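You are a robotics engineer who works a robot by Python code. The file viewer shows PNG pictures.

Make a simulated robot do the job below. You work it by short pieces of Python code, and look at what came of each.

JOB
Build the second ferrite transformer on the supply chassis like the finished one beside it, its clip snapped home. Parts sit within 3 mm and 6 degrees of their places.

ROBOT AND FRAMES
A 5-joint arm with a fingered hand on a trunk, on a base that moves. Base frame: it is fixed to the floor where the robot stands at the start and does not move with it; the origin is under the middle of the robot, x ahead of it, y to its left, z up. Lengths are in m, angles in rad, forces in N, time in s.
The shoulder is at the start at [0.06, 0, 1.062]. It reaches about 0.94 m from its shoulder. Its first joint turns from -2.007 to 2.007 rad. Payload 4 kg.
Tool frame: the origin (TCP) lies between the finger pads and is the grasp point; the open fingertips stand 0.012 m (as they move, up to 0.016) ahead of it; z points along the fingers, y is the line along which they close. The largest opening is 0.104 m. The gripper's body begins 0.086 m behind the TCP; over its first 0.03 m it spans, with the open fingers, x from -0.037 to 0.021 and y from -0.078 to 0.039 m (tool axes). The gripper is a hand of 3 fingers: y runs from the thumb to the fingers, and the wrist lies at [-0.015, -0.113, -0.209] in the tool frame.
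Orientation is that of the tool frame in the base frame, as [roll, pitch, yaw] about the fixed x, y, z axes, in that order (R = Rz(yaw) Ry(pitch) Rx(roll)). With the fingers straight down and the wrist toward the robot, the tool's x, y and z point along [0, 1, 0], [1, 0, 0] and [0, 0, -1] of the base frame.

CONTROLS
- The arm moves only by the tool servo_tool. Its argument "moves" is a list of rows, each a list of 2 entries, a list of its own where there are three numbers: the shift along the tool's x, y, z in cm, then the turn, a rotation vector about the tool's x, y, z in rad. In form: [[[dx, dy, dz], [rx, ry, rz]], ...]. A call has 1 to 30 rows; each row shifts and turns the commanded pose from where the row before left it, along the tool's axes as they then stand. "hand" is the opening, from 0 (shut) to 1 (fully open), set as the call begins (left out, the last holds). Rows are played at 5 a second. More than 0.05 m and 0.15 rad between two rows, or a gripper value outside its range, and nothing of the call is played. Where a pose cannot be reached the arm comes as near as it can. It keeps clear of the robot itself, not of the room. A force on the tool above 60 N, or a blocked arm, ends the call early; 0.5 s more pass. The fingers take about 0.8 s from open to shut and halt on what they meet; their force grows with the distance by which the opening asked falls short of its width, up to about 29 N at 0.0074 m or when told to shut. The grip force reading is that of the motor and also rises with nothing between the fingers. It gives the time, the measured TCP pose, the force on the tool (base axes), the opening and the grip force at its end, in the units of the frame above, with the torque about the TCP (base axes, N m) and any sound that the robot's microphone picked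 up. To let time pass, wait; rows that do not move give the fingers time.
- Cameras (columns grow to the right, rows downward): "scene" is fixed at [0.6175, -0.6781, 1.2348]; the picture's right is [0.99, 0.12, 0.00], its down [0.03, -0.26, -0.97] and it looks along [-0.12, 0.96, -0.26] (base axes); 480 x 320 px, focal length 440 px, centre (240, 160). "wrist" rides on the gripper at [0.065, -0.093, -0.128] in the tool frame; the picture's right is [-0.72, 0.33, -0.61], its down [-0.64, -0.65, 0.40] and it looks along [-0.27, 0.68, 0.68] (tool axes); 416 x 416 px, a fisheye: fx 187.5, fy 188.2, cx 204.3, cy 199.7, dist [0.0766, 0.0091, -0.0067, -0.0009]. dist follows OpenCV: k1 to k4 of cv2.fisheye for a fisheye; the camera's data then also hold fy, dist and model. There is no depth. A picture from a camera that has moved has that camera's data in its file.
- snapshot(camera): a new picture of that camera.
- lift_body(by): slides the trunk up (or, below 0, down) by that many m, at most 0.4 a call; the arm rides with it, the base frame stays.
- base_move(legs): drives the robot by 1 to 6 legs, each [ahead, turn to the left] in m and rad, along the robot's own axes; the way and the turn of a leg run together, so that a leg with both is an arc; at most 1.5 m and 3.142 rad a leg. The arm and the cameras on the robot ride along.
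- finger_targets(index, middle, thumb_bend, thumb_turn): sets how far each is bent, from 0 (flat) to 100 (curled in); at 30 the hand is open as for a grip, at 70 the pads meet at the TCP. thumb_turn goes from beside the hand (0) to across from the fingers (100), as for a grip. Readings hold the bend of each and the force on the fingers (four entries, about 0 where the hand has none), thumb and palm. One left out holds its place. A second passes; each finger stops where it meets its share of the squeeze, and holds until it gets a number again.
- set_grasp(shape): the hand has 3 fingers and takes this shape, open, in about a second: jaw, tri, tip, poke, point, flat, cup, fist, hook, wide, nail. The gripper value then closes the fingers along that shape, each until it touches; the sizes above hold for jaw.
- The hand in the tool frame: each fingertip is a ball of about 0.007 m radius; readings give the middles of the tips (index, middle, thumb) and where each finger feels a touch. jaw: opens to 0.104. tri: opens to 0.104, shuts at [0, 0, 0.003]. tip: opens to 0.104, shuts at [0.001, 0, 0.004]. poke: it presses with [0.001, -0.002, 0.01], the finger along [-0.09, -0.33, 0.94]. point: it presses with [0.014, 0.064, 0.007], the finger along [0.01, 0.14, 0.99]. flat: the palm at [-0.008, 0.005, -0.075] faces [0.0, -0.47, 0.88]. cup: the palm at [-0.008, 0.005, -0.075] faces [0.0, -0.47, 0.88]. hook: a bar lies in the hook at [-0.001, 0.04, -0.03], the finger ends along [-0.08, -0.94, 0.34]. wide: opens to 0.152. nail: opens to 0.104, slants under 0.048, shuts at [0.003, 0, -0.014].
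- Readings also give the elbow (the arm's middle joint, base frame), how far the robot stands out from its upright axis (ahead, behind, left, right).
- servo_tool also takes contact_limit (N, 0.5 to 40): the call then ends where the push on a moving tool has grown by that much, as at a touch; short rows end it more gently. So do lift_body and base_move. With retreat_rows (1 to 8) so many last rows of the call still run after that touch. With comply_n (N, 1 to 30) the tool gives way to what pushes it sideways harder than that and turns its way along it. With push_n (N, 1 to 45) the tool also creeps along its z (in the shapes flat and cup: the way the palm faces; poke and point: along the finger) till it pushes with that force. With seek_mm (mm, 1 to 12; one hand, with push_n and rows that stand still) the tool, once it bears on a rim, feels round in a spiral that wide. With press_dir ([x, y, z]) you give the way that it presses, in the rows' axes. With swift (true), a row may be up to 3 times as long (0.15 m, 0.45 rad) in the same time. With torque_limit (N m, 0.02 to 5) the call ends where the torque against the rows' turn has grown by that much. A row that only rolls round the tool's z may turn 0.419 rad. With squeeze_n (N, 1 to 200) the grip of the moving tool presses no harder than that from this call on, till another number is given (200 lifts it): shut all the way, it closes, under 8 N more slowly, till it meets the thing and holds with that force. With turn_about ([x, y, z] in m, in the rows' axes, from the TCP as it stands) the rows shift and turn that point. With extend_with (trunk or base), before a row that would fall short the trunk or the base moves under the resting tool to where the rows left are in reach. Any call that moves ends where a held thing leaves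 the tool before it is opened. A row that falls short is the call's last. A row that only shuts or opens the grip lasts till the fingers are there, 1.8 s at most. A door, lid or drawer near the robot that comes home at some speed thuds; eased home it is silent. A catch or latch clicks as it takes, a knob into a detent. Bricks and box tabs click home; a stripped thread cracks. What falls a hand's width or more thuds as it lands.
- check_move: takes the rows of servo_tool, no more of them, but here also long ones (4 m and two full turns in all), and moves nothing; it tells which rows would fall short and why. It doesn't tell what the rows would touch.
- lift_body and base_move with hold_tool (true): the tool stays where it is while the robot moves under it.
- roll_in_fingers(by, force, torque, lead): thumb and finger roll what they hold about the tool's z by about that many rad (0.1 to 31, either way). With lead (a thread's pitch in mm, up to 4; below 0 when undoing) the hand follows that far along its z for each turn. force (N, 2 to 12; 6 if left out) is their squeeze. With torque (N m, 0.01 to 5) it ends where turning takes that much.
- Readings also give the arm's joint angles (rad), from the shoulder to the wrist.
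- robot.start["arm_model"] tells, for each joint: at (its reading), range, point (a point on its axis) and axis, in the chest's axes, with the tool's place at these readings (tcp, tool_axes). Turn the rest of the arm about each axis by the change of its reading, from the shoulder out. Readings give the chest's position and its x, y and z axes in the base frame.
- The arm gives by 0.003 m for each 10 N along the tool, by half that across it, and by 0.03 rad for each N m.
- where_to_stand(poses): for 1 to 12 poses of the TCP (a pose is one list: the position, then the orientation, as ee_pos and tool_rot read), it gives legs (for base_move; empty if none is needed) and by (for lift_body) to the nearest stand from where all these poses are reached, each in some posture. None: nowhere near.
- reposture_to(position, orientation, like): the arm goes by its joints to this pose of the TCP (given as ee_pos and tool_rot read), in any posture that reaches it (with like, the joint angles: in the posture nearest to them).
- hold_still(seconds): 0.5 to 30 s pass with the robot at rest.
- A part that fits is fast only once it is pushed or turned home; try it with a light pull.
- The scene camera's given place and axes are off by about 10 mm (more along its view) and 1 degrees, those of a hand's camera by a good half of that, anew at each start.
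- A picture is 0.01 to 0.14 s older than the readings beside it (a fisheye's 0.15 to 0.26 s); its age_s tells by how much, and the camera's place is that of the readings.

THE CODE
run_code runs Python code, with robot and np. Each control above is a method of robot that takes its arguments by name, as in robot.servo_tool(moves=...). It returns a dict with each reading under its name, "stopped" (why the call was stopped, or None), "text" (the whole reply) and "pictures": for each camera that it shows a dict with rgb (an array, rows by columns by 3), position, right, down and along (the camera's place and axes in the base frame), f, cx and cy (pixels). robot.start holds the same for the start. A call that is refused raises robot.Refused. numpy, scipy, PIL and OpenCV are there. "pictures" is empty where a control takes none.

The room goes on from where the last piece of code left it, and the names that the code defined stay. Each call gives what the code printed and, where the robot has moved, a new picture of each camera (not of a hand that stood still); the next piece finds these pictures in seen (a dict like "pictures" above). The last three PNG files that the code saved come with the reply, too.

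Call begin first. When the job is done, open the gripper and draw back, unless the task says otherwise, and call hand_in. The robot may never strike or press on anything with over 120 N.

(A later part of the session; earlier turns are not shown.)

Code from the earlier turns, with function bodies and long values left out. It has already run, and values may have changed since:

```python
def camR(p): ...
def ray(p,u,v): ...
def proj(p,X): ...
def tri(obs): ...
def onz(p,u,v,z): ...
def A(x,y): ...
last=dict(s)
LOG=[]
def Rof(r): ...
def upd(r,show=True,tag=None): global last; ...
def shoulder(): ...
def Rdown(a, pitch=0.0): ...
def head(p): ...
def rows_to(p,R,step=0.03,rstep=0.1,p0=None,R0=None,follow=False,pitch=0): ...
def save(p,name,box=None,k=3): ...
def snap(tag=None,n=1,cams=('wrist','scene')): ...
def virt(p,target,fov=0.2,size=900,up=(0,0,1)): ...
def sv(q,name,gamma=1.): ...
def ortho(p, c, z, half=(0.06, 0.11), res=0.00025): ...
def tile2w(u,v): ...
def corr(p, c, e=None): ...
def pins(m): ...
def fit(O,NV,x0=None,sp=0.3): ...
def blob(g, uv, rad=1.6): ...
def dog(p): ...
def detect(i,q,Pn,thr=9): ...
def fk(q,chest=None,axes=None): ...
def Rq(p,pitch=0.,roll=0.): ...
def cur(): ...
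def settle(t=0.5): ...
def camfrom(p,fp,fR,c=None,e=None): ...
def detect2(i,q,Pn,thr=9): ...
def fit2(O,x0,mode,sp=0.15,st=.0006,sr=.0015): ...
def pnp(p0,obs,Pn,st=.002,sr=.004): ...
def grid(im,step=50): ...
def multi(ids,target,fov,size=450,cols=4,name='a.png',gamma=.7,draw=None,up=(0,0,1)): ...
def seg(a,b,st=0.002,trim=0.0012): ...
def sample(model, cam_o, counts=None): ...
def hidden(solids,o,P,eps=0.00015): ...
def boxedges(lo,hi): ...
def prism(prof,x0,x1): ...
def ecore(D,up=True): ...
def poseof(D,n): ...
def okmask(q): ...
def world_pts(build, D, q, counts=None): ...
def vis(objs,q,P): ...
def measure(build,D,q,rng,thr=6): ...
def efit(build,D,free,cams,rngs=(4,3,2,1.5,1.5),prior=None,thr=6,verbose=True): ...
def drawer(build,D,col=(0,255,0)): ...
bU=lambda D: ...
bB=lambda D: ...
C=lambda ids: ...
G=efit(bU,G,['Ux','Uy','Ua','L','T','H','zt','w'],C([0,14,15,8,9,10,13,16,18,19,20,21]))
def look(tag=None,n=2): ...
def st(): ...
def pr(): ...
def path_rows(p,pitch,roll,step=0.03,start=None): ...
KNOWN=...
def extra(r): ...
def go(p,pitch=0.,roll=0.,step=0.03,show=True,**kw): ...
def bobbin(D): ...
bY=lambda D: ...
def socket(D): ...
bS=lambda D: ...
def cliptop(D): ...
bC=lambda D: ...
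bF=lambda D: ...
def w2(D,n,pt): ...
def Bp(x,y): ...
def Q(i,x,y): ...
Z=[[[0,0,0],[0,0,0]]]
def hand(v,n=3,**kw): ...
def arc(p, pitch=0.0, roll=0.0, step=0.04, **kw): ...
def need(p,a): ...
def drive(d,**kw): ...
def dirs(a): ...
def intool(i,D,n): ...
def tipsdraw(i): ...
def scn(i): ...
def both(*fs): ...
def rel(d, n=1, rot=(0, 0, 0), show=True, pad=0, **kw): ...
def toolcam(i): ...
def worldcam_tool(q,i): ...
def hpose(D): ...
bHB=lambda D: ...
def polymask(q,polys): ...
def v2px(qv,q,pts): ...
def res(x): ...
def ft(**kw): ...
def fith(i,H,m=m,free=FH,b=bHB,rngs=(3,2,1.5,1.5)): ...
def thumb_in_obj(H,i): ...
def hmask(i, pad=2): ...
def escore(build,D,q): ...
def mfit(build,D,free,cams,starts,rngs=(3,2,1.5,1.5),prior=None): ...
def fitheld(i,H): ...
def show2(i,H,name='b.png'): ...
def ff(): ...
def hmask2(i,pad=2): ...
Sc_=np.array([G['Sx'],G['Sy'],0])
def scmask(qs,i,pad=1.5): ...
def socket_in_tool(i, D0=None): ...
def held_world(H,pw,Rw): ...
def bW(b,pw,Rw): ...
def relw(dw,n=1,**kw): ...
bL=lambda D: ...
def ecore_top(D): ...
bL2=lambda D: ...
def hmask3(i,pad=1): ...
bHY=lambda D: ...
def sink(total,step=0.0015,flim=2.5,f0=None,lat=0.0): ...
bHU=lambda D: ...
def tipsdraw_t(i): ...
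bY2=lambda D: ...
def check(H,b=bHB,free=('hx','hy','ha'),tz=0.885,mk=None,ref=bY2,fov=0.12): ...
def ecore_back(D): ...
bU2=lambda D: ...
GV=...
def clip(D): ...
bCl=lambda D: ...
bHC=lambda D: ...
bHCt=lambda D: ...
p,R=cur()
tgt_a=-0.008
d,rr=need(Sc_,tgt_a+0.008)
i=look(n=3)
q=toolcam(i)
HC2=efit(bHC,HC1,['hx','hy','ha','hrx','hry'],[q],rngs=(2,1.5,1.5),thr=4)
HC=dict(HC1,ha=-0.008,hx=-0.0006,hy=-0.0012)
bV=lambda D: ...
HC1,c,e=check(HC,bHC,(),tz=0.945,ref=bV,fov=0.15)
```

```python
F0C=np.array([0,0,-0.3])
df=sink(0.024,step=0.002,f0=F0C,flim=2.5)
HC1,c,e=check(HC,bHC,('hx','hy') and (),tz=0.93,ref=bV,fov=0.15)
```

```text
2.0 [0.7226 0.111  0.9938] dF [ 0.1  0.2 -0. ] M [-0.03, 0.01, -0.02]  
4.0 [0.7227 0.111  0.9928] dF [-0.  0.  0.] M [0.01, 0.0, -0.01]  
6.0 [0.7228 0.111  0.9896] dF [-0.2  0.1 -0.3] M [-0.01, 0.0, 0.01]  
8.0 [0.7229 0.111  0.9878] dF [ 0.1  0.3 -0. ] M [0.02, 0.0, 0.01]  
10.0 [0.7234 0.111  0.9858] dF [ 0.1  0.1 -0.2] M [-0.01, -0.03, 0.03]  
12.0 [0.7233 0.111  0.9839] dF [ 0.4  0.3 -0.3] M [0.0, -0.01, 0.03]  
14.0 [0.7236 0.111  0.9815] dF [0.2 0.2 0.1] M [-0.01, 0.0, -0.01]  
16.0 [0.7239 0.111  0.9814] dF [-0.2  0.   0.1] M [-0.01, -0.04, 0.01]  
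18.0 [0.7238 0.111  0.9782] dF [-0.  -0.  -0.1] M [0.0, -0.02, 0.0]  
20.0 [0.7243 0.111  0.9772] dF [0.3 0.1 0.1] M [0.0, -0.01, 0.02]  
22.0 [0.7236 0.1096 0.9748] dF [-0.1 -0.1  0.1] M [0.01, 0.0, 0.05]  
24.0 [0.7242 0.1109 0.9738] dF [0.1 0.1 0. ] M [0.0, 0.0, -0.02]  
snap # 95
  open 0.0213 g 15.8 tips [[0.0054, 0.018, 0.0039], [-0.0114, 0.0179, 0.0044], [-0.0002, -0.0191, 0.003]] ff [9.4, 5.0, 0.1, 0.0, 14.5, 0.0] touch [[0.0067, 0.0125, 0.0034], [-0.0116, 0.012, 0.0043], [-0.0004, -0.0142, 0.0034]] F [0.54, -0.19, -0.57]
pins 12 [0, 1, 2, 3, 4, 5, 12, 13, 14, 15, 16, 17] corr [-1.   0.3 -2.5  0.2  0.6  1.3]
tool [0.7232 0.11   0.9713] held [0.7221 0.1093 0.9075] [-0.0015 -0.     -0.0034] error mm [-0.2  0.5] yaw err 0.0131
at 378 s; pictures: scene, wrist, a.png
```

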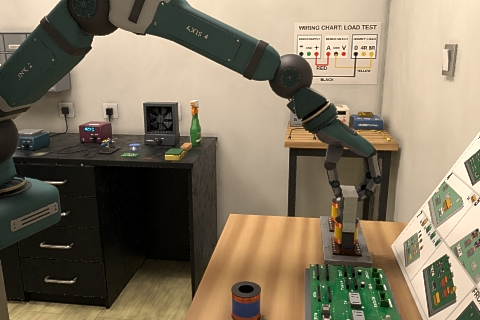

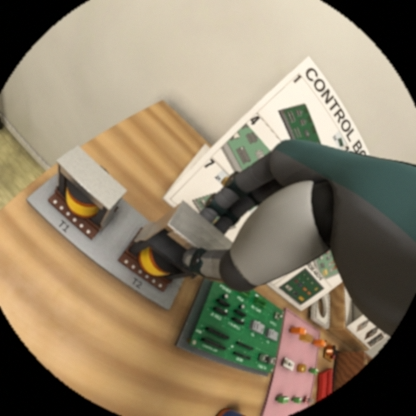

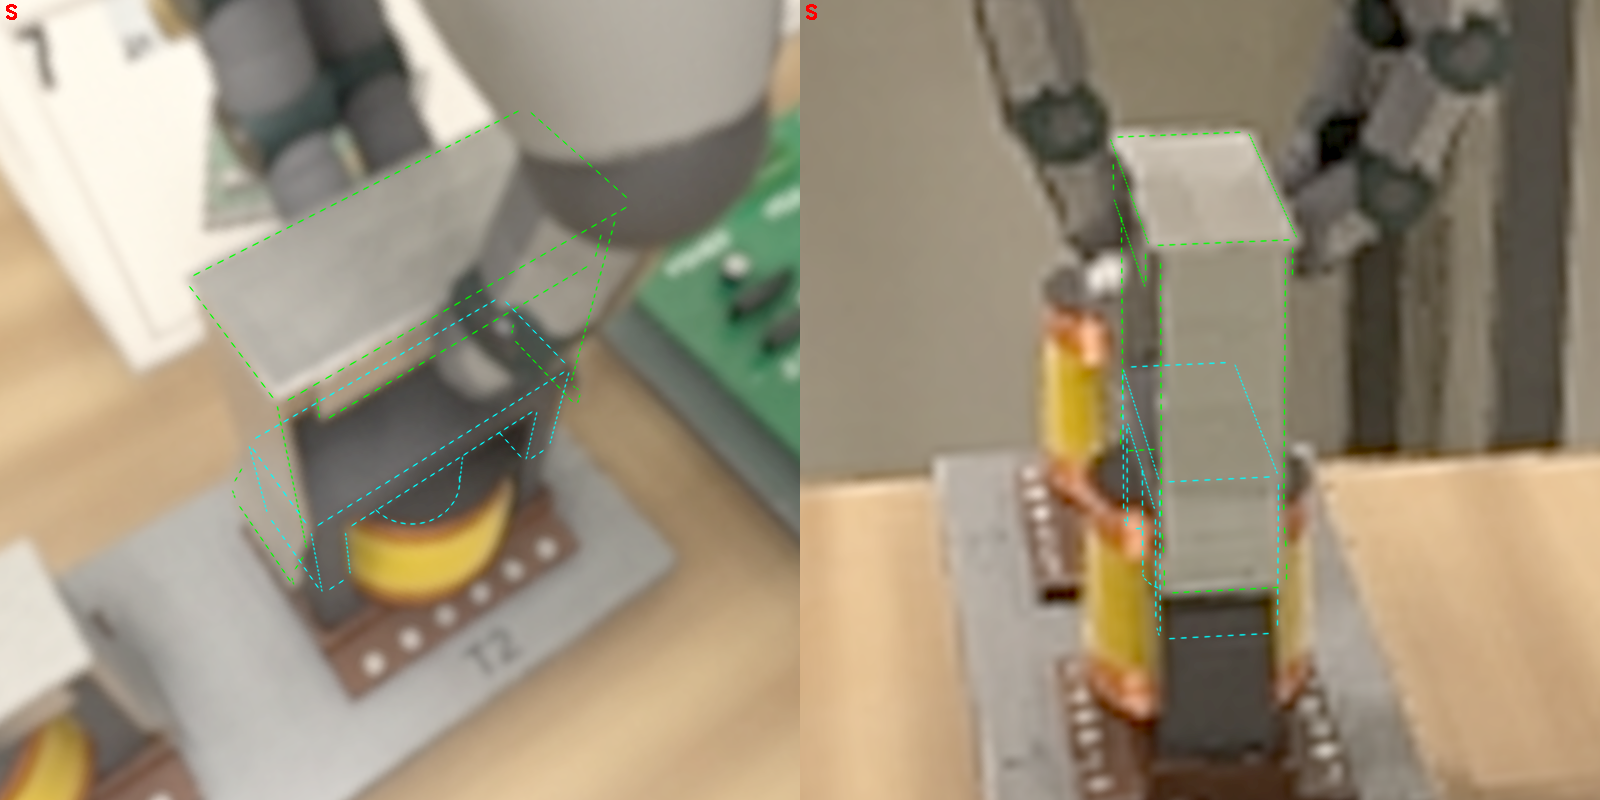

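```python
relw([-0.0003,-0.0003,0],1)
df=sink(0.030,step=0.003,f0=F0C,flim=2.5)
HC1,c,e=check(HC,bHC,(),tz=0.915,ref=bV,fov=0.13)
```

```text
>> touch: [[0.0056, 0.0127, 0.0031], [-0.0107, 0.012, 0.0036], [0.0001, -0.0138, 0.0033]]
fk [0.7231 0.1095 0.9729] ee [0.7222 0.1101 0.9718] yaw 0.19 z [-0.0004 -0.0018] F [-0.7, 0.3, 0.4] open 0.0213 g 16.2 stop None
3.0 [0.723  0.1095 0.9694] dF [-0.1 -0.2 -0.1] M [-0.01, -0.02, 0.05]  
6.0 [0.7231 0.1095 0.9669] dF [ 0.3  0.2 -0.2] M [0.03, -0.02, 0.0]  
9.0 [0.7233 0.111  0.9627] dF [-0.4  0.1  0.1] M [0.03, 0.0, 0.01]  
12.0 [0.7226 0.111  0.9605] dF [ 0.3  0.4 -0.2] M [0.03, -0.02, -0.01]  
15.0 [0.723  0.111  0.9572] dF [0.  0.2 0.1] M [-0.01, 0.01, -0.01]  
18.0 [0.7244 0.111  0.9543] dF [-0.2  0.2 -0. ] M [-0.01, 0.04, -0.01]  
21.0 [0.7241 0.111  0.9514] dF [ 0.1 -0.2 -0.2] M [0.01, -0.01, -0.03]  
24.0 [0.7237 0.1095 0.9484] dF [-0.4  0.1  0. ] M [-0.01, -0.02, 0.01]  
27.0 [0.7235 0.1095 0.9455] dF [ 0.2 -0.2 -0.2] M [0.01, 0.0, 0.0]  
30.0 [0.7239 0.1095 0.9433] dF [-0.1 -0.2  0.1] M [-0.02, 0.01, 0.0]  
snap # 96
  open 0.0211 g 16.4 tips [[0.0062, 0.0156, 0.0031], [-0.0114, 0.0179, 0.0044], [0.0001, -0.0191, 0.0033]] ff [9.2, 4.8, 0.1, 0.0, 14.2, 0.1] touch [[0.0056, 0.0119, 0.0034], [-0.011, 0.0124, 0.0022], [0.0004, -0.0141, 0.0034]] F [0.36, -0.03, -0.77]
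pins 12 [0, 1, 2, 3, 4, 5, 12, 13, 14, 15, 16, 17] corr [-0.7  0.2 -2.3  0.5  0.4  1.2]
tool [0.7232 0.1099 0.941 ] held [0.722  0.1092 0.8772] [-0.0012  0.0008 -0.0035] error mm [-0.3  0.4] yaw err 0.013
at 388 s; pictures: scene, wrist, a.png
```

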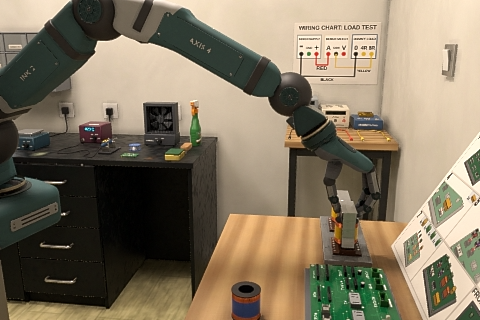

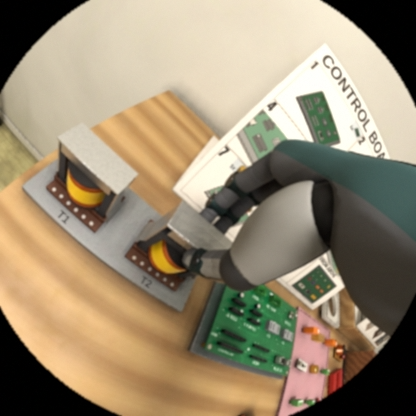

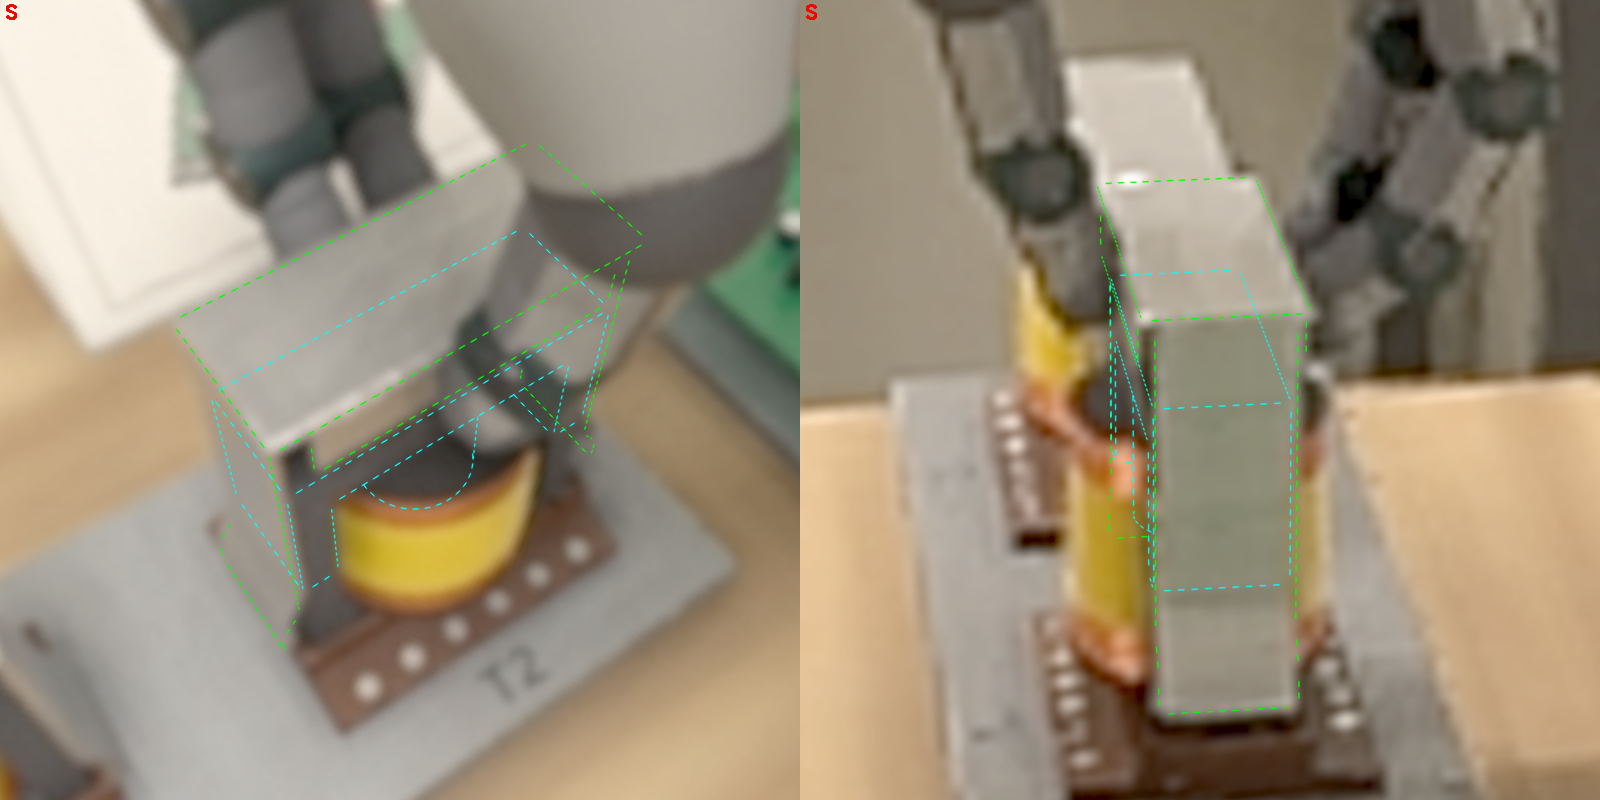

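```python
relw([-0.0002,0,-0.001],1)
df=sink(0.0135,step=0.0015,f0=F0C,flim=4)
HC1,c,e=check(HC,bHC,(),tz=0.91,ref=bV,fov=0.13)
```

```text
>> touch: [[0.0055, 0.0128, 0.004], [-0.0116, 0.0116, 0.0028], [0.0, -0.0142, 0.0032]]
fk [0.7228 0.1095 0.9428] ee [0.7219 0.1099 0.9418] yaw 0.19 z [-0.0014 -0.0018] F [1.1, -0.5, -0.2] open 0.0211 g 16.6 stop None
1.5 [0.7234 0.1095 0.9405] dF [0.2 0.1 0.2] M [0.0, 0.03, -0.01]  
3.0 [0.7236 0.1095 0.9394] dF [-0.4  0.2 -0. ] M [0.01, 0.01, 0.01]  
4.5 [0.7233 0.1095 0.9368] dF [ 0.   0.2 -0.1] M [-0.03, 0.03, -0.01]  
6.0 [0.7226 0.1095 0.9353] dF [-0.   0.3  0.1] M [0.02, 0.02, 0.01]  
7.5 [0.7228 0.1095 0.934 ] dF [ 0.   0.1 -0.1] M [-0.01, -0.02, 0.01]  
9.0 [0.7231 0.1095 0.9331] dF [-0.1  0.3 -0.3] M [0.0, -0.02, -0.01]  
10.5 [0.7235 0.1096 0.9315] dF [0.  0.6 0.5] M [0.04, 0.02, 0.03]  
12.0 [0.7227 0.1095 0.9315] dF [1.  0.1 4.3] M [0.04, -0.05, -0.01]  
snap # 97
  open 0.0219 g 15.6 tips [[0.0067, 0.0173, 0.0044], [-0.0114, 0.0179, 0.0044], [-0.0001, -0.019, 0.0019]] ff [13.5, 5.6, 0.0, 0.0, 15.1, 0.0] touch [[0.0068, 0.014, 0.0056], [-0.0109, 0.0116, 0.0025], [0.0006, -0.0138, 0.0024]] F [0.85, -0.13, 3.75]
pins 12 [0, 1, 2, 3, 4, 5, 12, 13, 14, 15, 16, 17] corr [-0.7 -0.4 -2.   0.7  0.4  0.3]
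tool [0.7221 0.1092 0.9294] held [0.7211 0.1086 0.8656] [-0.0004 -0.0034 -0.0053] error mm [-1.2 -0.2] yaw err 0.0112
at 396 s; pictures: scene, wrist, a.png
```

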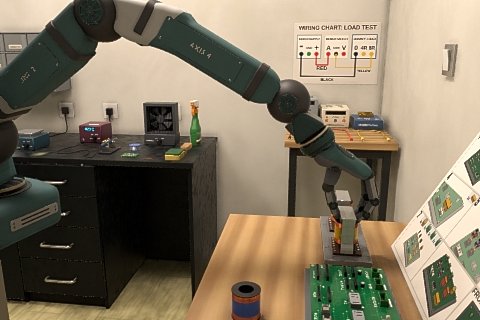

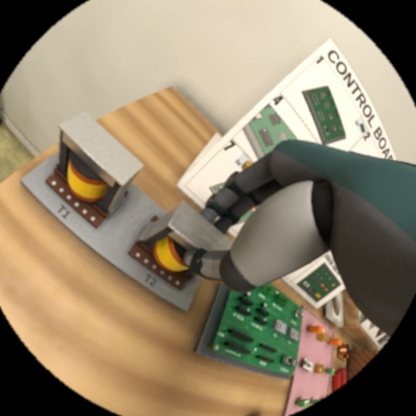

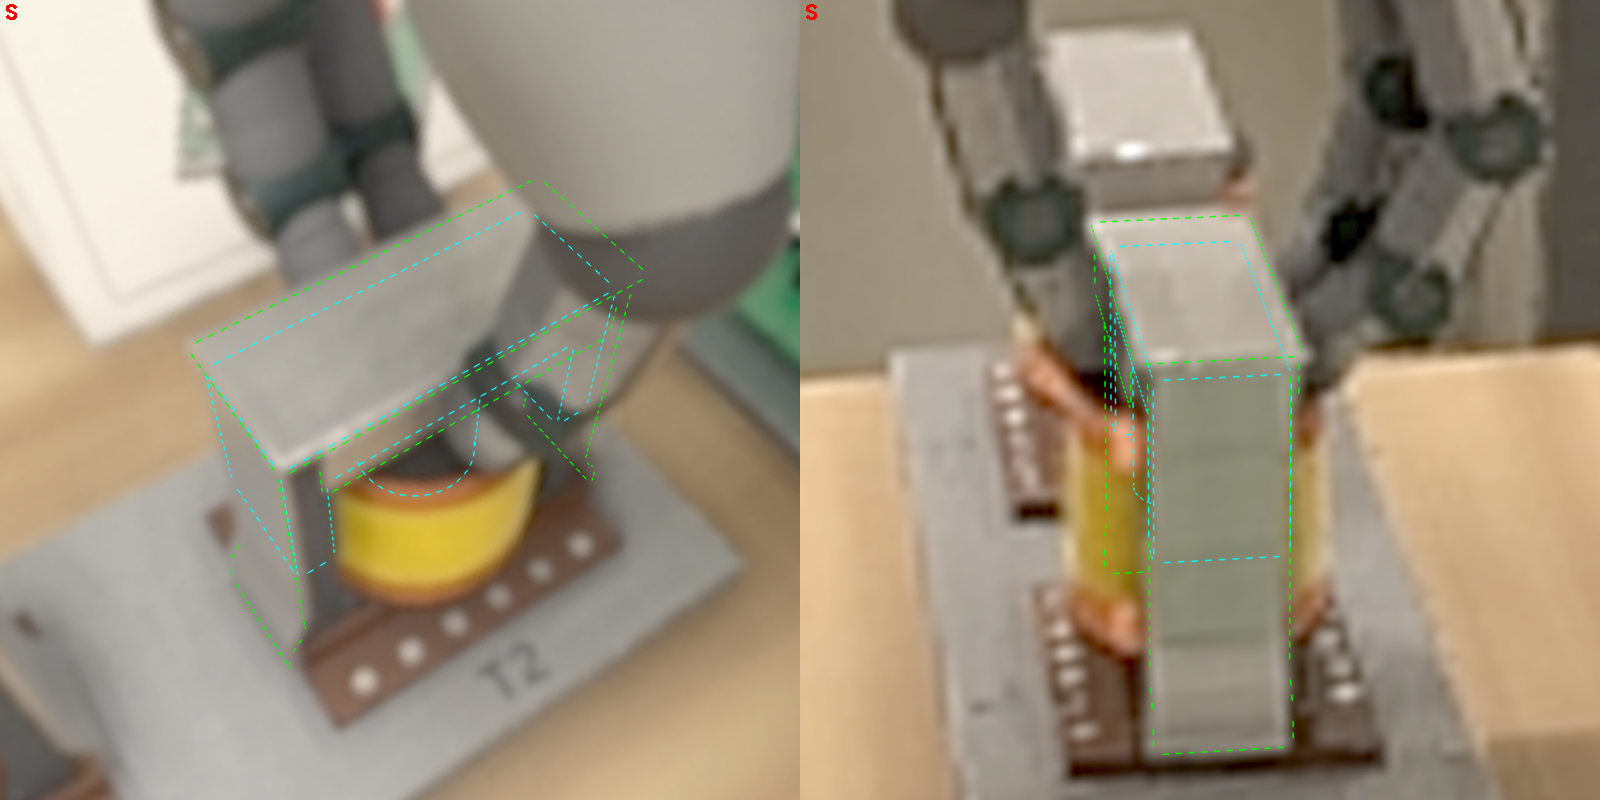

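```python
relw([0,0,0.001],1,pad=2)
hand(0.29,3);hand(0.44,3)
rel([0,0,-0.035],4,contact_limit=4)
def survey(views=(([0.70,0.07,0.98],0.0),([0.715,0.07,0.975],0.35),([0.72,0.07,1.0],-0.25))):
    ids=[]
    for p,pt in views:
        go(p,pt,show=False);i=look(n=3);socket_in_tool(i);ids.append(i)
    cams=[LOG[j]['cam2'] for j in ids]
    bK=lambda D:[(cliptop(D),*poseof(D,'K'))]
    g=dict(G,Kx=0.722,Ky=0.109,Kz=0.865,Ka=-0.01,Krx=0,Kry=0,Frx=0)
    GK=efit(bK,g,['Kx','Ky','Kz','Ka','Krx'],cams,rngs=(2.5,1.5,1.5),thr=4)
    GF=efit(bF,g,['Fx','Fy','Fz','Fa','Frx'],cams,rngs=(2.5,1.5,1.5),thr=4)
    multi(cams+[scn(ids[-1])],[0.7223,0.15,0.90],0.2,size=700,cols=2,name='a.png',gamma=.7,draw=both(drawer(bK,GK),drawer(bF,GF)))
    return ids,GK,GF
ids,GK,GF=survey()
```

```text
>> mean force: [0.52, -0.41, 2.51]
  >> touch: [[0.0052, 0.0132, 0.0064], [-0.0109, 0.0121, 0.0026], [-0.0002, -0.0135, 0.0022]]
fk [0.7229 0.1095 0.9315] ee [0.7214 0.1101 0.9315] yaw 0.14 z [ 0.0018 -0.0011] F [1.0, -1.4, 3.2] open 0.0219 g 16.1 stop None
  >> mean force: [-0.1, -0.02, 2.72]
  >> touch: [[0.0074, 0.0218, 0.0123], -, -]
open 0.0318 g 0.0 tips [[0.0061, 0.0202, 0.0039], [-0.0114, 0.0222, 0.0035], [-0.0003, -0.0231, 0.0018]] bend [60.0, 59.0, 56.0, 100.0] ff [1.8, 0.1, 0.0, 0.0, 0.0, 0.0] F [-0.7, -0.8, 1.4]
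  >> mean force: [-0.33, -0.34, 0.38]
open 0.0465 g 0.0 tips [[0.0057, 0.0303, 0.0035], [-0.0113, 0.03, 0.0039], [-0.0003, -0.0308, 0.0024]] bend [52.0, 53.0, 51.0, 100.0] ff [0.1, 0.0, 0.1, 0.0, 0.0, 0.1] F [-0.2, -0.6, -0.1]
fk [0.7223 0.1095 0.9646] ee [0.7211 0.1089 0.9647] yaw 0.19 z [-0.0014 -0.0018] F [0.4, 0.6, -0.7] open 0.0465 g 0.0 stop None
snap # 98
pins 12 [0, 1, 2, 3, 4, 5, 12, 13, 14, 15, 16, 17] corr [-0.3 -0.5 -1.3  0.2  0.3 -1.1]
snap # 99
pins 11 [0, 1, 2, 3, 4, 5, 13, 14, 15, 16, 17] corr [ 0.2 -0.7 -0.7 -0.   0.   0. ]
snap # 100
pins 12 [0, 1, 2, 3, 4, 5, 12, 13, 14, 15, 16, 17] corr [-0.5 -0.3 -0.9 -0.1  0.3  0.6]
n 263 med px 0.16 Kx=0.7213(0.1) Ky=0.1082(0.4) Kz=0.8637(0.1) Ka=0.0108(3.5) Krx=-0.0090(6.0)
n 238 med px 0.12 Fx=0.7242(0.1) Fy=0.2131(0.3) Fz=0.8640(0.1) Fa=-0.0163(3.0) Frx=0.0081(4.2)
at 406 s; pictures: scene, wrist, a.png
```

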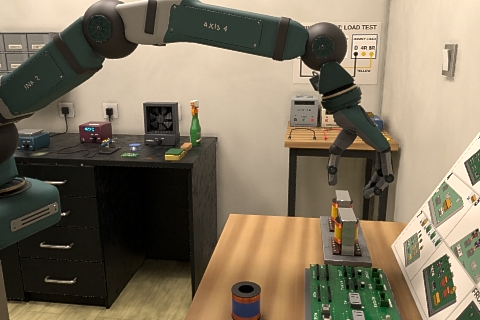

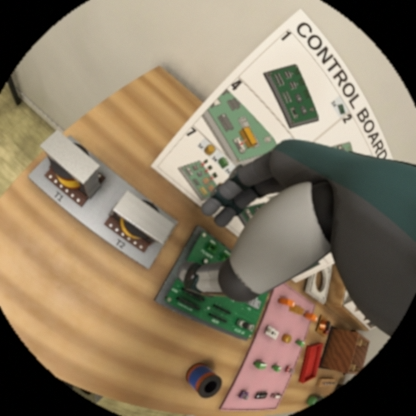

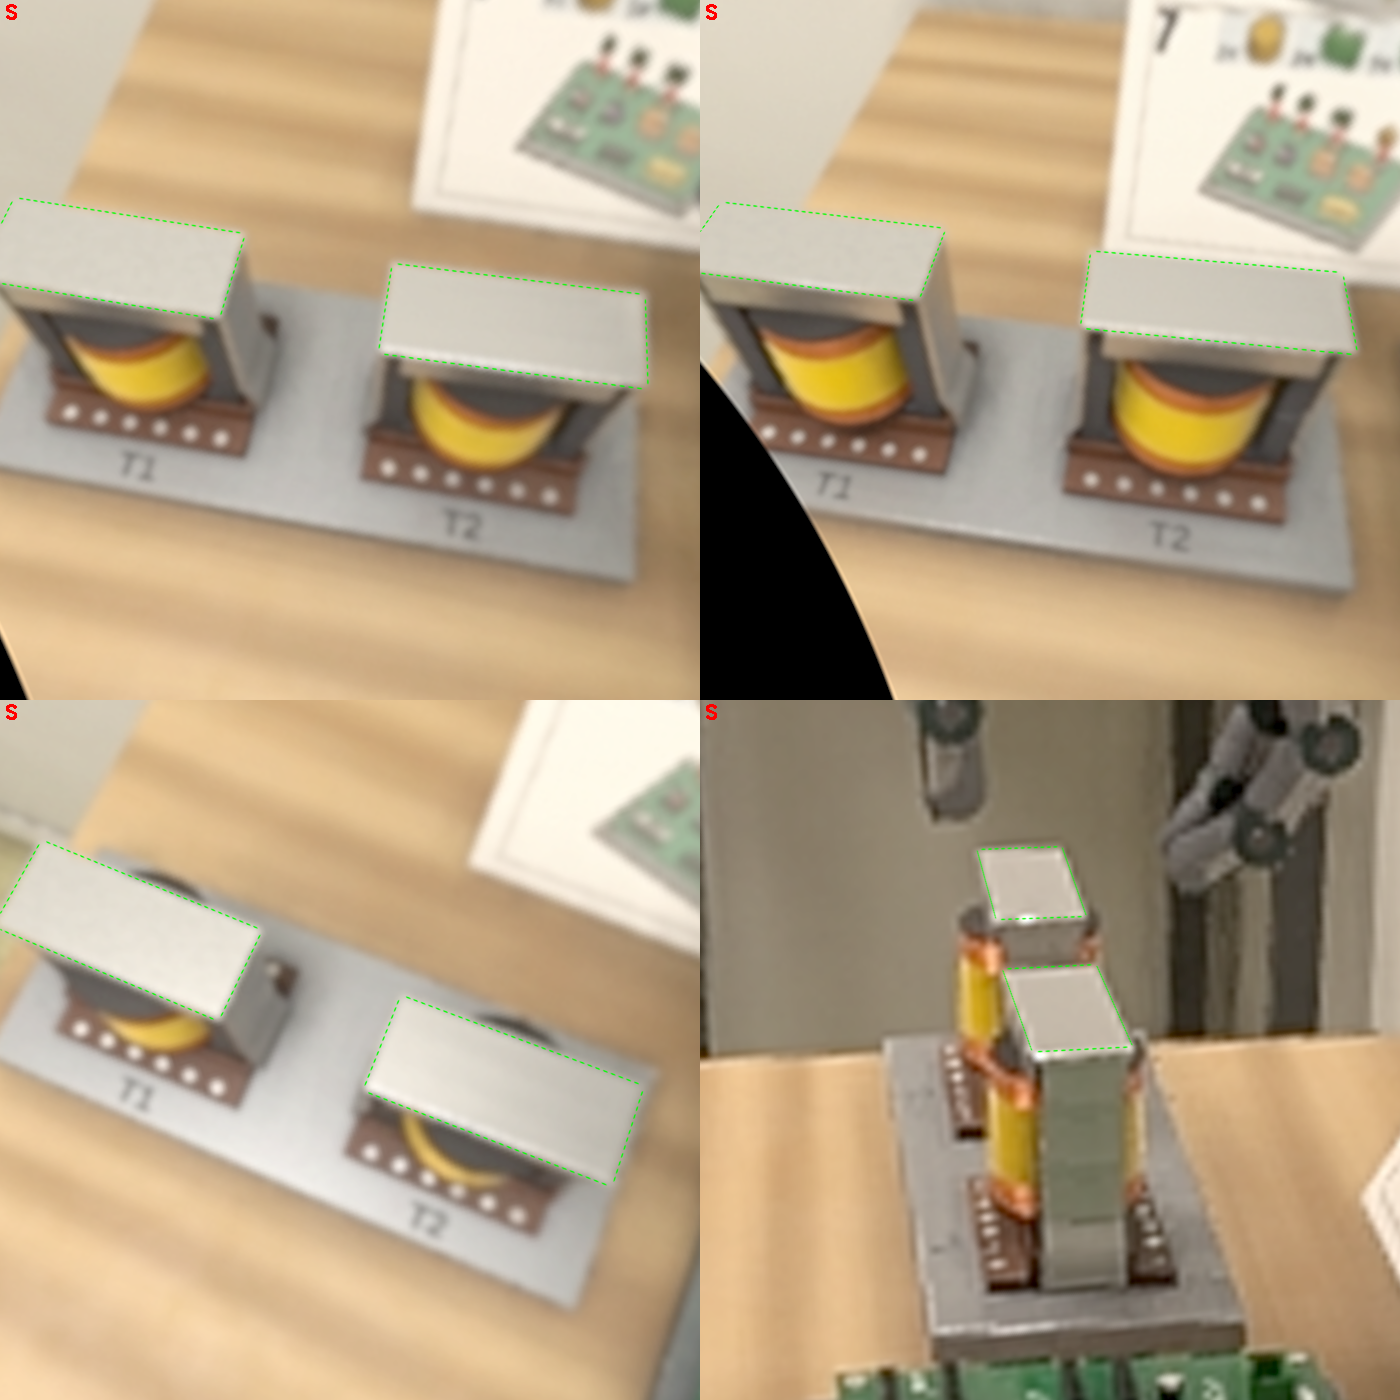

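```python
go([0.7205,0.1105,0.985],0,step=0.02)
hand(0.0,5,squeeze_n=200)
go([0.7205,0.1105,0.950],0,step=0.008,contact_limit=3)
i=look(n=2);pw,Rw=socket_in_tool(i);T=np.array(last['fingertips']);print('tips world',T@Rw.T+pw)
```

```text
fk [0.7222 0.1111 0.9849] ee [0.722  0.1112 0.9844] yaw 0.08 z [0.0015 0.0012] F [-0.3, -0.3, -1.1] open 0.0465 g 0.0 stop None
  >> mean force: [0.06, 0.05, -0.04]
open 0.0 g 29.4 tips [[0.0063, 0.0018, 0.0042], [-0.0124, -0.0008, 0.0016], [-0.0018, -0.0013, 0.0018]] bend [71.0, 72.0, 74.0, 100.0] ff [0.1, 0.0, 0.0, 0.0, 0.1, 0.1] F [-0.1, 0.3, -0.7]
fk [0.7202 0.1097 0.9505] ee [0.7202 0.1096 0.9501] yaw -0.04 z [0.0015 0.0012] F [0.2, 0.2, -0.1] open 0.0 g 29.1 stop None
snap # 101
pins 12 [0, 1, 2, 3, 4, 5, 12, 13, 14, 15, 16, 17] corr [-0.8  0.1 -1.8 -0.4  0.5  1.4]
tips world [[0.7211 0.1162 0.9445]
 [0.7186 0.0975 0.9471]
 [0.718  0.1081 0.9469]]
at 414 s; pictures: scene, wrist
```

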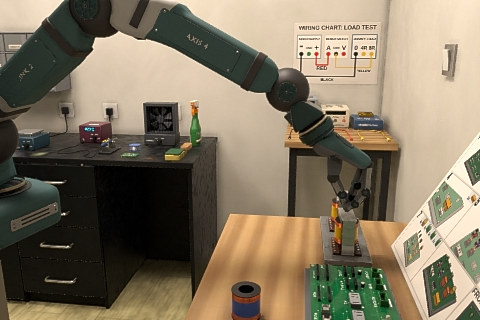

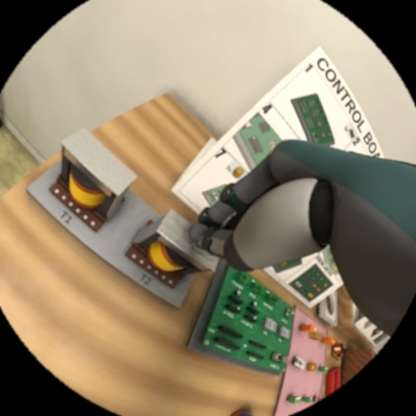

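```python
relw([0.002,-0.002,-0.002],1)
relw([0,0,-0.010],8,contact_limit=4,pad=1);settle();ff();st()
heard=False
for k in range(12):
    p,R=cur()
    r=upd(robot.servo_tool(moves=[[(R.T@np.array([0,0,-0.001])*100).tolist(),[0,0,0]]]+Z*3),False)
    oth=[l for l in r['text'].split('\n') if not l.startswith(KNOWN+('mean force','touch'))]
    print(k,cur()[0],'F',r['mean force'],'ff',r['finger forces'],oth)
    if oth or r['mean force'][2]>20: break
ff()
```

```text
fk [0.7225 0.1082 0.949 ] ee [0.7215 0.1082 0.9487] yaw 0.03 z [ 0.0017 -0.0012] F [0.3, 0.5, 0.6] open 0.0 g 28.9 stop None
  >> heard: snap
  >> stopped in row 9: the force on the tool changed by as much as was asked; the commanded pose now lies on the row's line, as far along as the tool got
fk [0.7218 0.1082 0.9427] ee [0.7215 0.1081 0.9425] yaw 0.03 z [ 0.0037 -0.0012] F [-0.6, 0.6, 1.9] open 0.0 g 28.6 stop stopped in row 9: the force on the tool changed by as much as was asked; the commanded pose now lies on the row's line, as far along as the tool got
  open 0.0 g 29.0 tips [[0.0063, 0.0018, 0.0042], [-0.0124, -0.0008, 0.0016], [-0.0019, 0.0002, 0.0]] ff [0.1, 0.0, 0.0, 0.0, 0.0, 0.0] touch None F [0.16, 0.46, 1.8]
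fk [0.7218 0.1082 0.9427] ee [0.7215 0.1081 0.9425] yaw 0.03 z [ 0.0037 -0.0012] F [-0.3, 0.8, 0.9] open 0.0 g 29.0 stop None
0 [0.7219 0.1081 0.9419] F [-0.32, -0.4, 3.71] ff [0.1, 0.0, 0.0, 0.1, 0.0, 0.0] []
1 [0.722  0.1082 0.9419] F [0.36, -0.51, 3.52] ff [0.1, 0.0, 0.0, 0.1, 0.1, 0.0] []
2 [0.7226 0.1081 0.943 ] F [-0.46, -0.29, 5.31] ff [0.1, 0.0, 0.0, 0.0, 0.0, 0.0] []
3 [0.7225 0.1081 0.9432] F [1.7, -0.56, 7.22] ff [0.0, 0.1, 0.0, 0.0, 0.1, 0.0] []
4 [0.7228 0.1081 0.9435] F [0.85, -0.54, 8.8] ff [0.0, 0.0, 0.1, 0.0, 0.1, 0.0] []
5 [0.7207 0.108  0.9429] F [1.83, -0.42, 10.55] ff [0.0, 0.0, 0.1, 0.0, 0.0, 0.1] []
6 [0.7208 0.1081 0.9418] F [1.82, -1.09, 11.99] ff [0.1, 0.0, 0.0, 0.0, 0.0, 0.1] []
7 [0.721  0.1082 0.942 ] F [2.7, -0.72, 13.75] ff [0.0, 0.1, 0.0, 0.0, 0.1, 0.1] []
8 [0.7209 0.108  0.9412] F [2.52, -1.29, 14.57] ff [0.0, 0.1, 0.1, 0.0, 0.0, 0.1] []
9 [0.7213 0.108  0.9415] F [2.17, -1.9, 16.67] ff [0.0, 0.0, 0.0, 0.0, 0.0, 0.0] []
10 [0.7216 0.108  0.9418] F [3.64, -1.89, 18.79] ff [0.0, 0.0, 0.0, 0.0, 0.0, 0.1] []
11 [0.7234 0.1077 0.9422] F [4.03, -1.63, 19.81] ff [0.0, 0.1, 0.0, 0.1, 0.0, 0.1] []
  open 0.0 g 28.7 tips [[0.0059, -0.0002, 0.0032], [-0.0124, -0.0008, 0.0016], [-0.0017, -0.0002, -0.0004]] ff [0.0, 0.1, 0.0, 0.1, 0.0, 0.1] touch None F [4.03, -1.63, 19.81]
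at 428 s; pictures: scene, wrist
```

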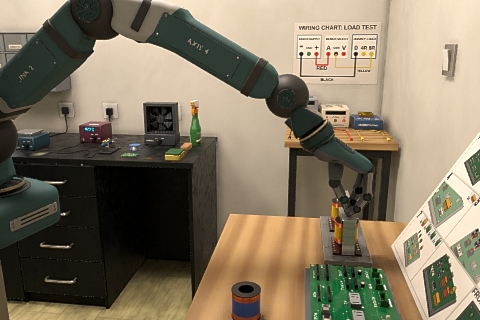

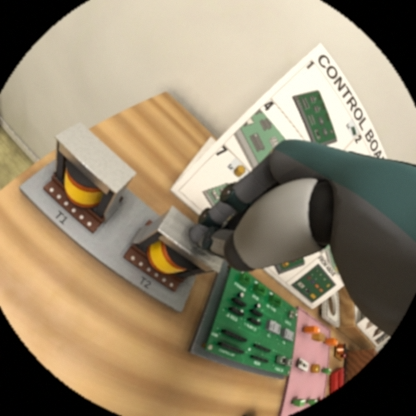

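```python
rel([0,0,-0.012],4);rel([0,0,-0.035],3)
hand(0.46,4,squeeze_n=10)
ids,GK,GF=survey()
```

```text
fk [0.7219 0.1081 0.9423] ee [0.7229 0.1084 0.9411] yaw -0.06 z [0.0046 0.    ] F [0.8, 0.0, 2.8] open 0.0 g 29.1 stop None
fk [0.7207 0.1079 0.9769] ee [0.7207 0.1091 0.9769] yaw 0.02 z [ 0.0044 -0.0012] F [-0.3, -0.4, -0.3] open 0.0 g 29.5 stop None
  >> mean force: [0.15, 0.02, -0.16]
open 0.0477 g 0.1 tips [[0.0059, 0.031, 0.0049], [-0.0107, 0.0313, 0.0048], [-0.0002, -0.0321, 0.0031]] bend [52.0, 52.0, 52.0, 100.0] ff [0.1, 0.1, 0.1, 0.0, 0.0, 0.0] F [-0.7, 0.8, -0.4]
snap # 102
pins 12 [0, 1, 2, 3, 4, 5, 12, 13, 14, 15, 16, 17] corr [ 0.2 -0.2 -0.2  0.1 -0.  -0.6]
snap # 103
pins 10 [0, 1, 2, 3, 4, 5, 13, 15, 16, 17] corr [-0.1  0.1 -0.4  0.2  0.1  0.2]
snap # 104
pins 11 [0, 1, 3, 4, 5, 12, 13, 14, 15, 16, 17] corr [ 0.1  0.6 -1.2  0.1 -0.   1.2]
n 263 med px 0.14 Kx=0.7219(0.1) Ky=0.1081(0.4) Kz=0.8643(0.1) Ka=0.0089(3.4) Krx=-0.0109(6.1)
n 238 med px 0.14 Fx=0.7243(0.1) Fy=0.2131(0.3) Fz=0.8638(0.2) Fa=-0.0161(2.9) Frx=0.0090(4.3)
at 437 s; pictures: scene, wrist, a.png
```

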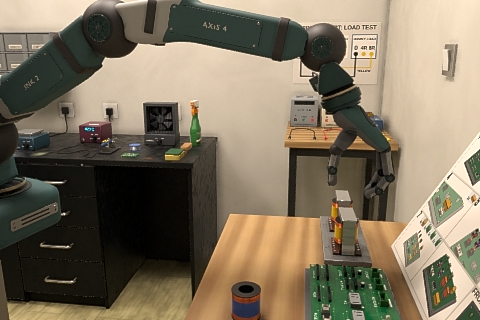

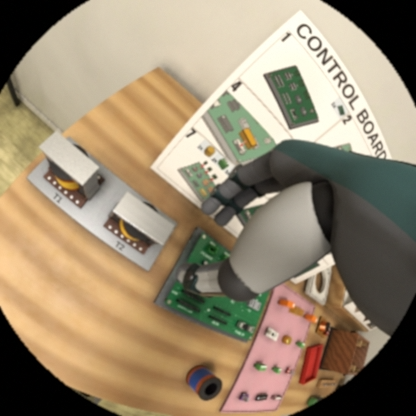

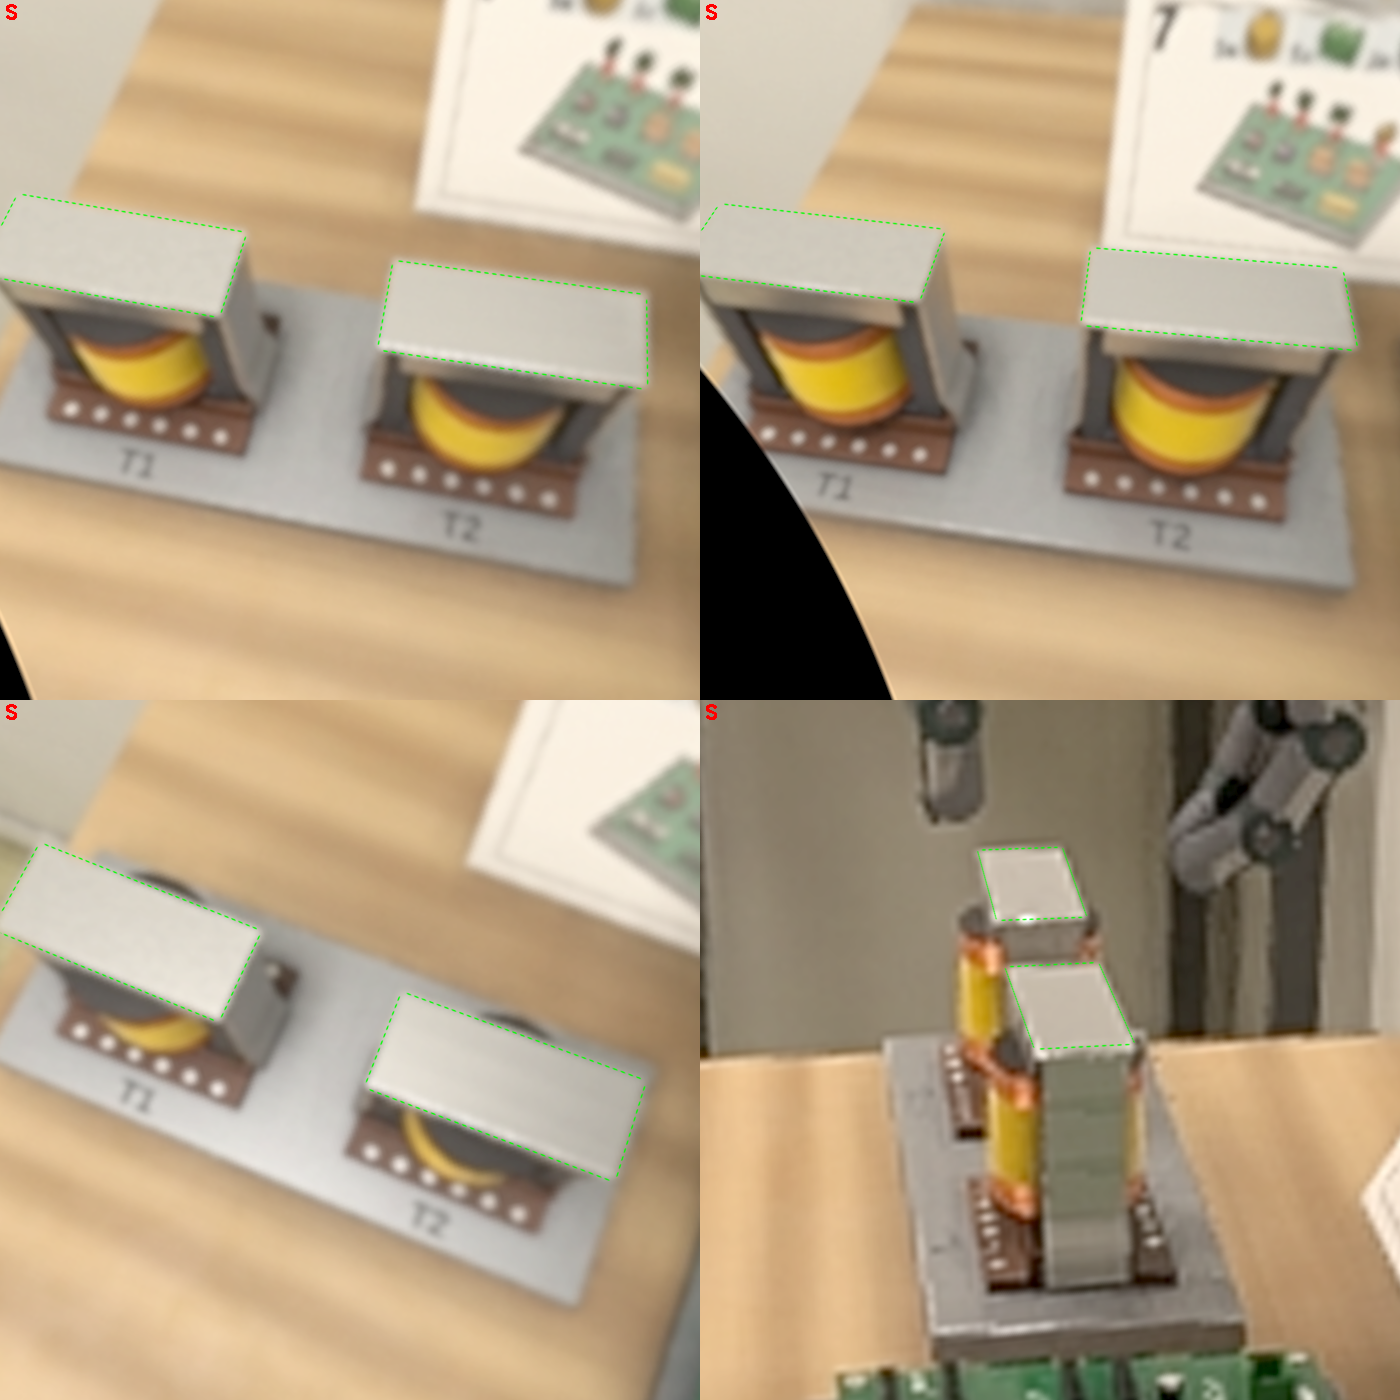

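```python
go([0.7235,0.1092,0.975],0,step=0.02)
go([0.7235,0.1092,0.945],0,step=0.008,contact_limit=3.5)
i=look(n=2);pw,Rw=socket_in_tool(i);print(pw)
relw(np.array([0.7229,0.1087,0.9308])-pw,5,contact_limit=3.5,pad=1)
hand(0.17,6,squeeze_n=10);settle(1);ff();f0=np.array(last['mean force'])
i0=look(n=2)
for k in range(6):
    p,R=cur()
    r=upd(robot.servo_tool(moves=[[(R.T@np.array([0,0,0.0008])*100).tolist(),[0,0,0]]]+Z*4),False)
    oth=[l for l in r['text'].split('\n') if not l.startswith(KNOWN+('mean force','touch'))]
    print(k,cur()[0],'F',r['mean force'],'ff',r['finger forces'],oth)
    if oth or r['mean force'][2]<-2.2: break
i1=look(n=2);ff()
multi([scn(i0),scn(i1)],[0.7223,0.109,0.90],0.12,size=700,cols=2,name='a.png',gamma=.7,draw=drawer(lambda D:[(cliptop(D),*poseof(D,'K'))],GK));
```

```text
fk [0.7233 0.1093 0.9755] ee [0.7229 0.1099 0.9755] yaw 0.05 z [-0.0047  0.0001] F [-0.5, -0.6, -0.3] open 0.0474 g 0.1 stop None
fk [0.7244 0.111  0.9472] ee [0.7239 0.1118 0.9468] yaw -0.06 z [0.0065 0.0031] F [0.0, -0.4, 0.3] open 0.0474 g 0.1 stop None
snap # 105
pins 10 [0, 1, 2, 3, 12, 13, 14, 15, 16, 17] corr [-0.3 -0.1 -0.4 -0.   0.2  0.4]
[0.7239 0.111  0.9454]
fk [0.7228 0.1081 0.9314] ee [0.7221 0.1086 0.9315] yaw -0.15 z [0.0045 0.0012] F [0.3, 0.0, 0.0] open 0.0474 g 0.0 stop None
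  >> mean force: [0.96, 0.1, 0.2]
  >> touch: [[0.0065, 0.0126, 0.0042], [-0.0113, 0.0134, 0.0042], [-0.0003, -0.0133, 0.0021]]
open 0.0229 g 10.2 tips [[0.0055, 0.0176, 0.0043], [-0.0106, 0.0178, 0.0035], [0.0005, -0.0183, 0.0034]] bend [62.0, 62.0, 61.0, 100.0] ff [6.4, 3.6, 0.0, 0.0, 8.2, 0.0] F [0.7, 0.6, 0.5]
  open 0.0229 g 10.1 tips [[0.0055, 0.0176, 0.0043], [-0.0106, 0.0178, 0.0035], [0.0005, -0.0183, 0.0034]] ff [6.4, 3.6, 0.1, 0.0, 8.1, 0.0] touch [[0.0057, 0.0127, 0.0038], [-0.0104, 0.0124, 0.0041], [-0.0007, -0.0143, 0.0029]] F [2.03, 0.66, 0.09]
snap # 106
0 [0.7236 0.1083 0.9321] F [2.71, 1.99, -0.05] ff [6.7, 3.8, 0.0, 0.1, 7.9, 0.0] []
1 [0.7227 0.1092 0.9326] F [2.75, 1.08, -1.13] ff [6.3, 4.0, 0.0, 0.0, 7.6, 0.0] []
2 [0.7227 0.1095 0.9326] F [2.91, 1.61, -1.62] ff [6.3, 4.2, 0.1, 0.0, 7.3, 0.1] []
3 [0.7227 0.1094 0.9326] F [3.45, 1.66, -1.73] ff [6.4, 4.2, 0.0, 0.0, 7.4, 0.0] []
4 [0.7227 0.1092 0.9334] F [0.47, 0.87, -3.91] ff [5.6, 2.9, 0.0, 0.1, 8.3, 0.0] []
snap # 107
  open 0.022 g 10.7 tips [[0.0063, 0.0174, 0.0032], [-0.0106, 0.0178, 0.0035], [0.0005, -0.0183, 0.0034]] ff [5.5, 2.8, 0.0, 0.0, 8.2, 0.1] touch [[0.0058, 0.0133, 0.004], [-0.0113, 0.0125, 0.0037], [0.0, -0.0139, 0.002]] F [0.31, 0.69, -4.78]
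at 452 s; pictures: scene, wrist, a.png
```

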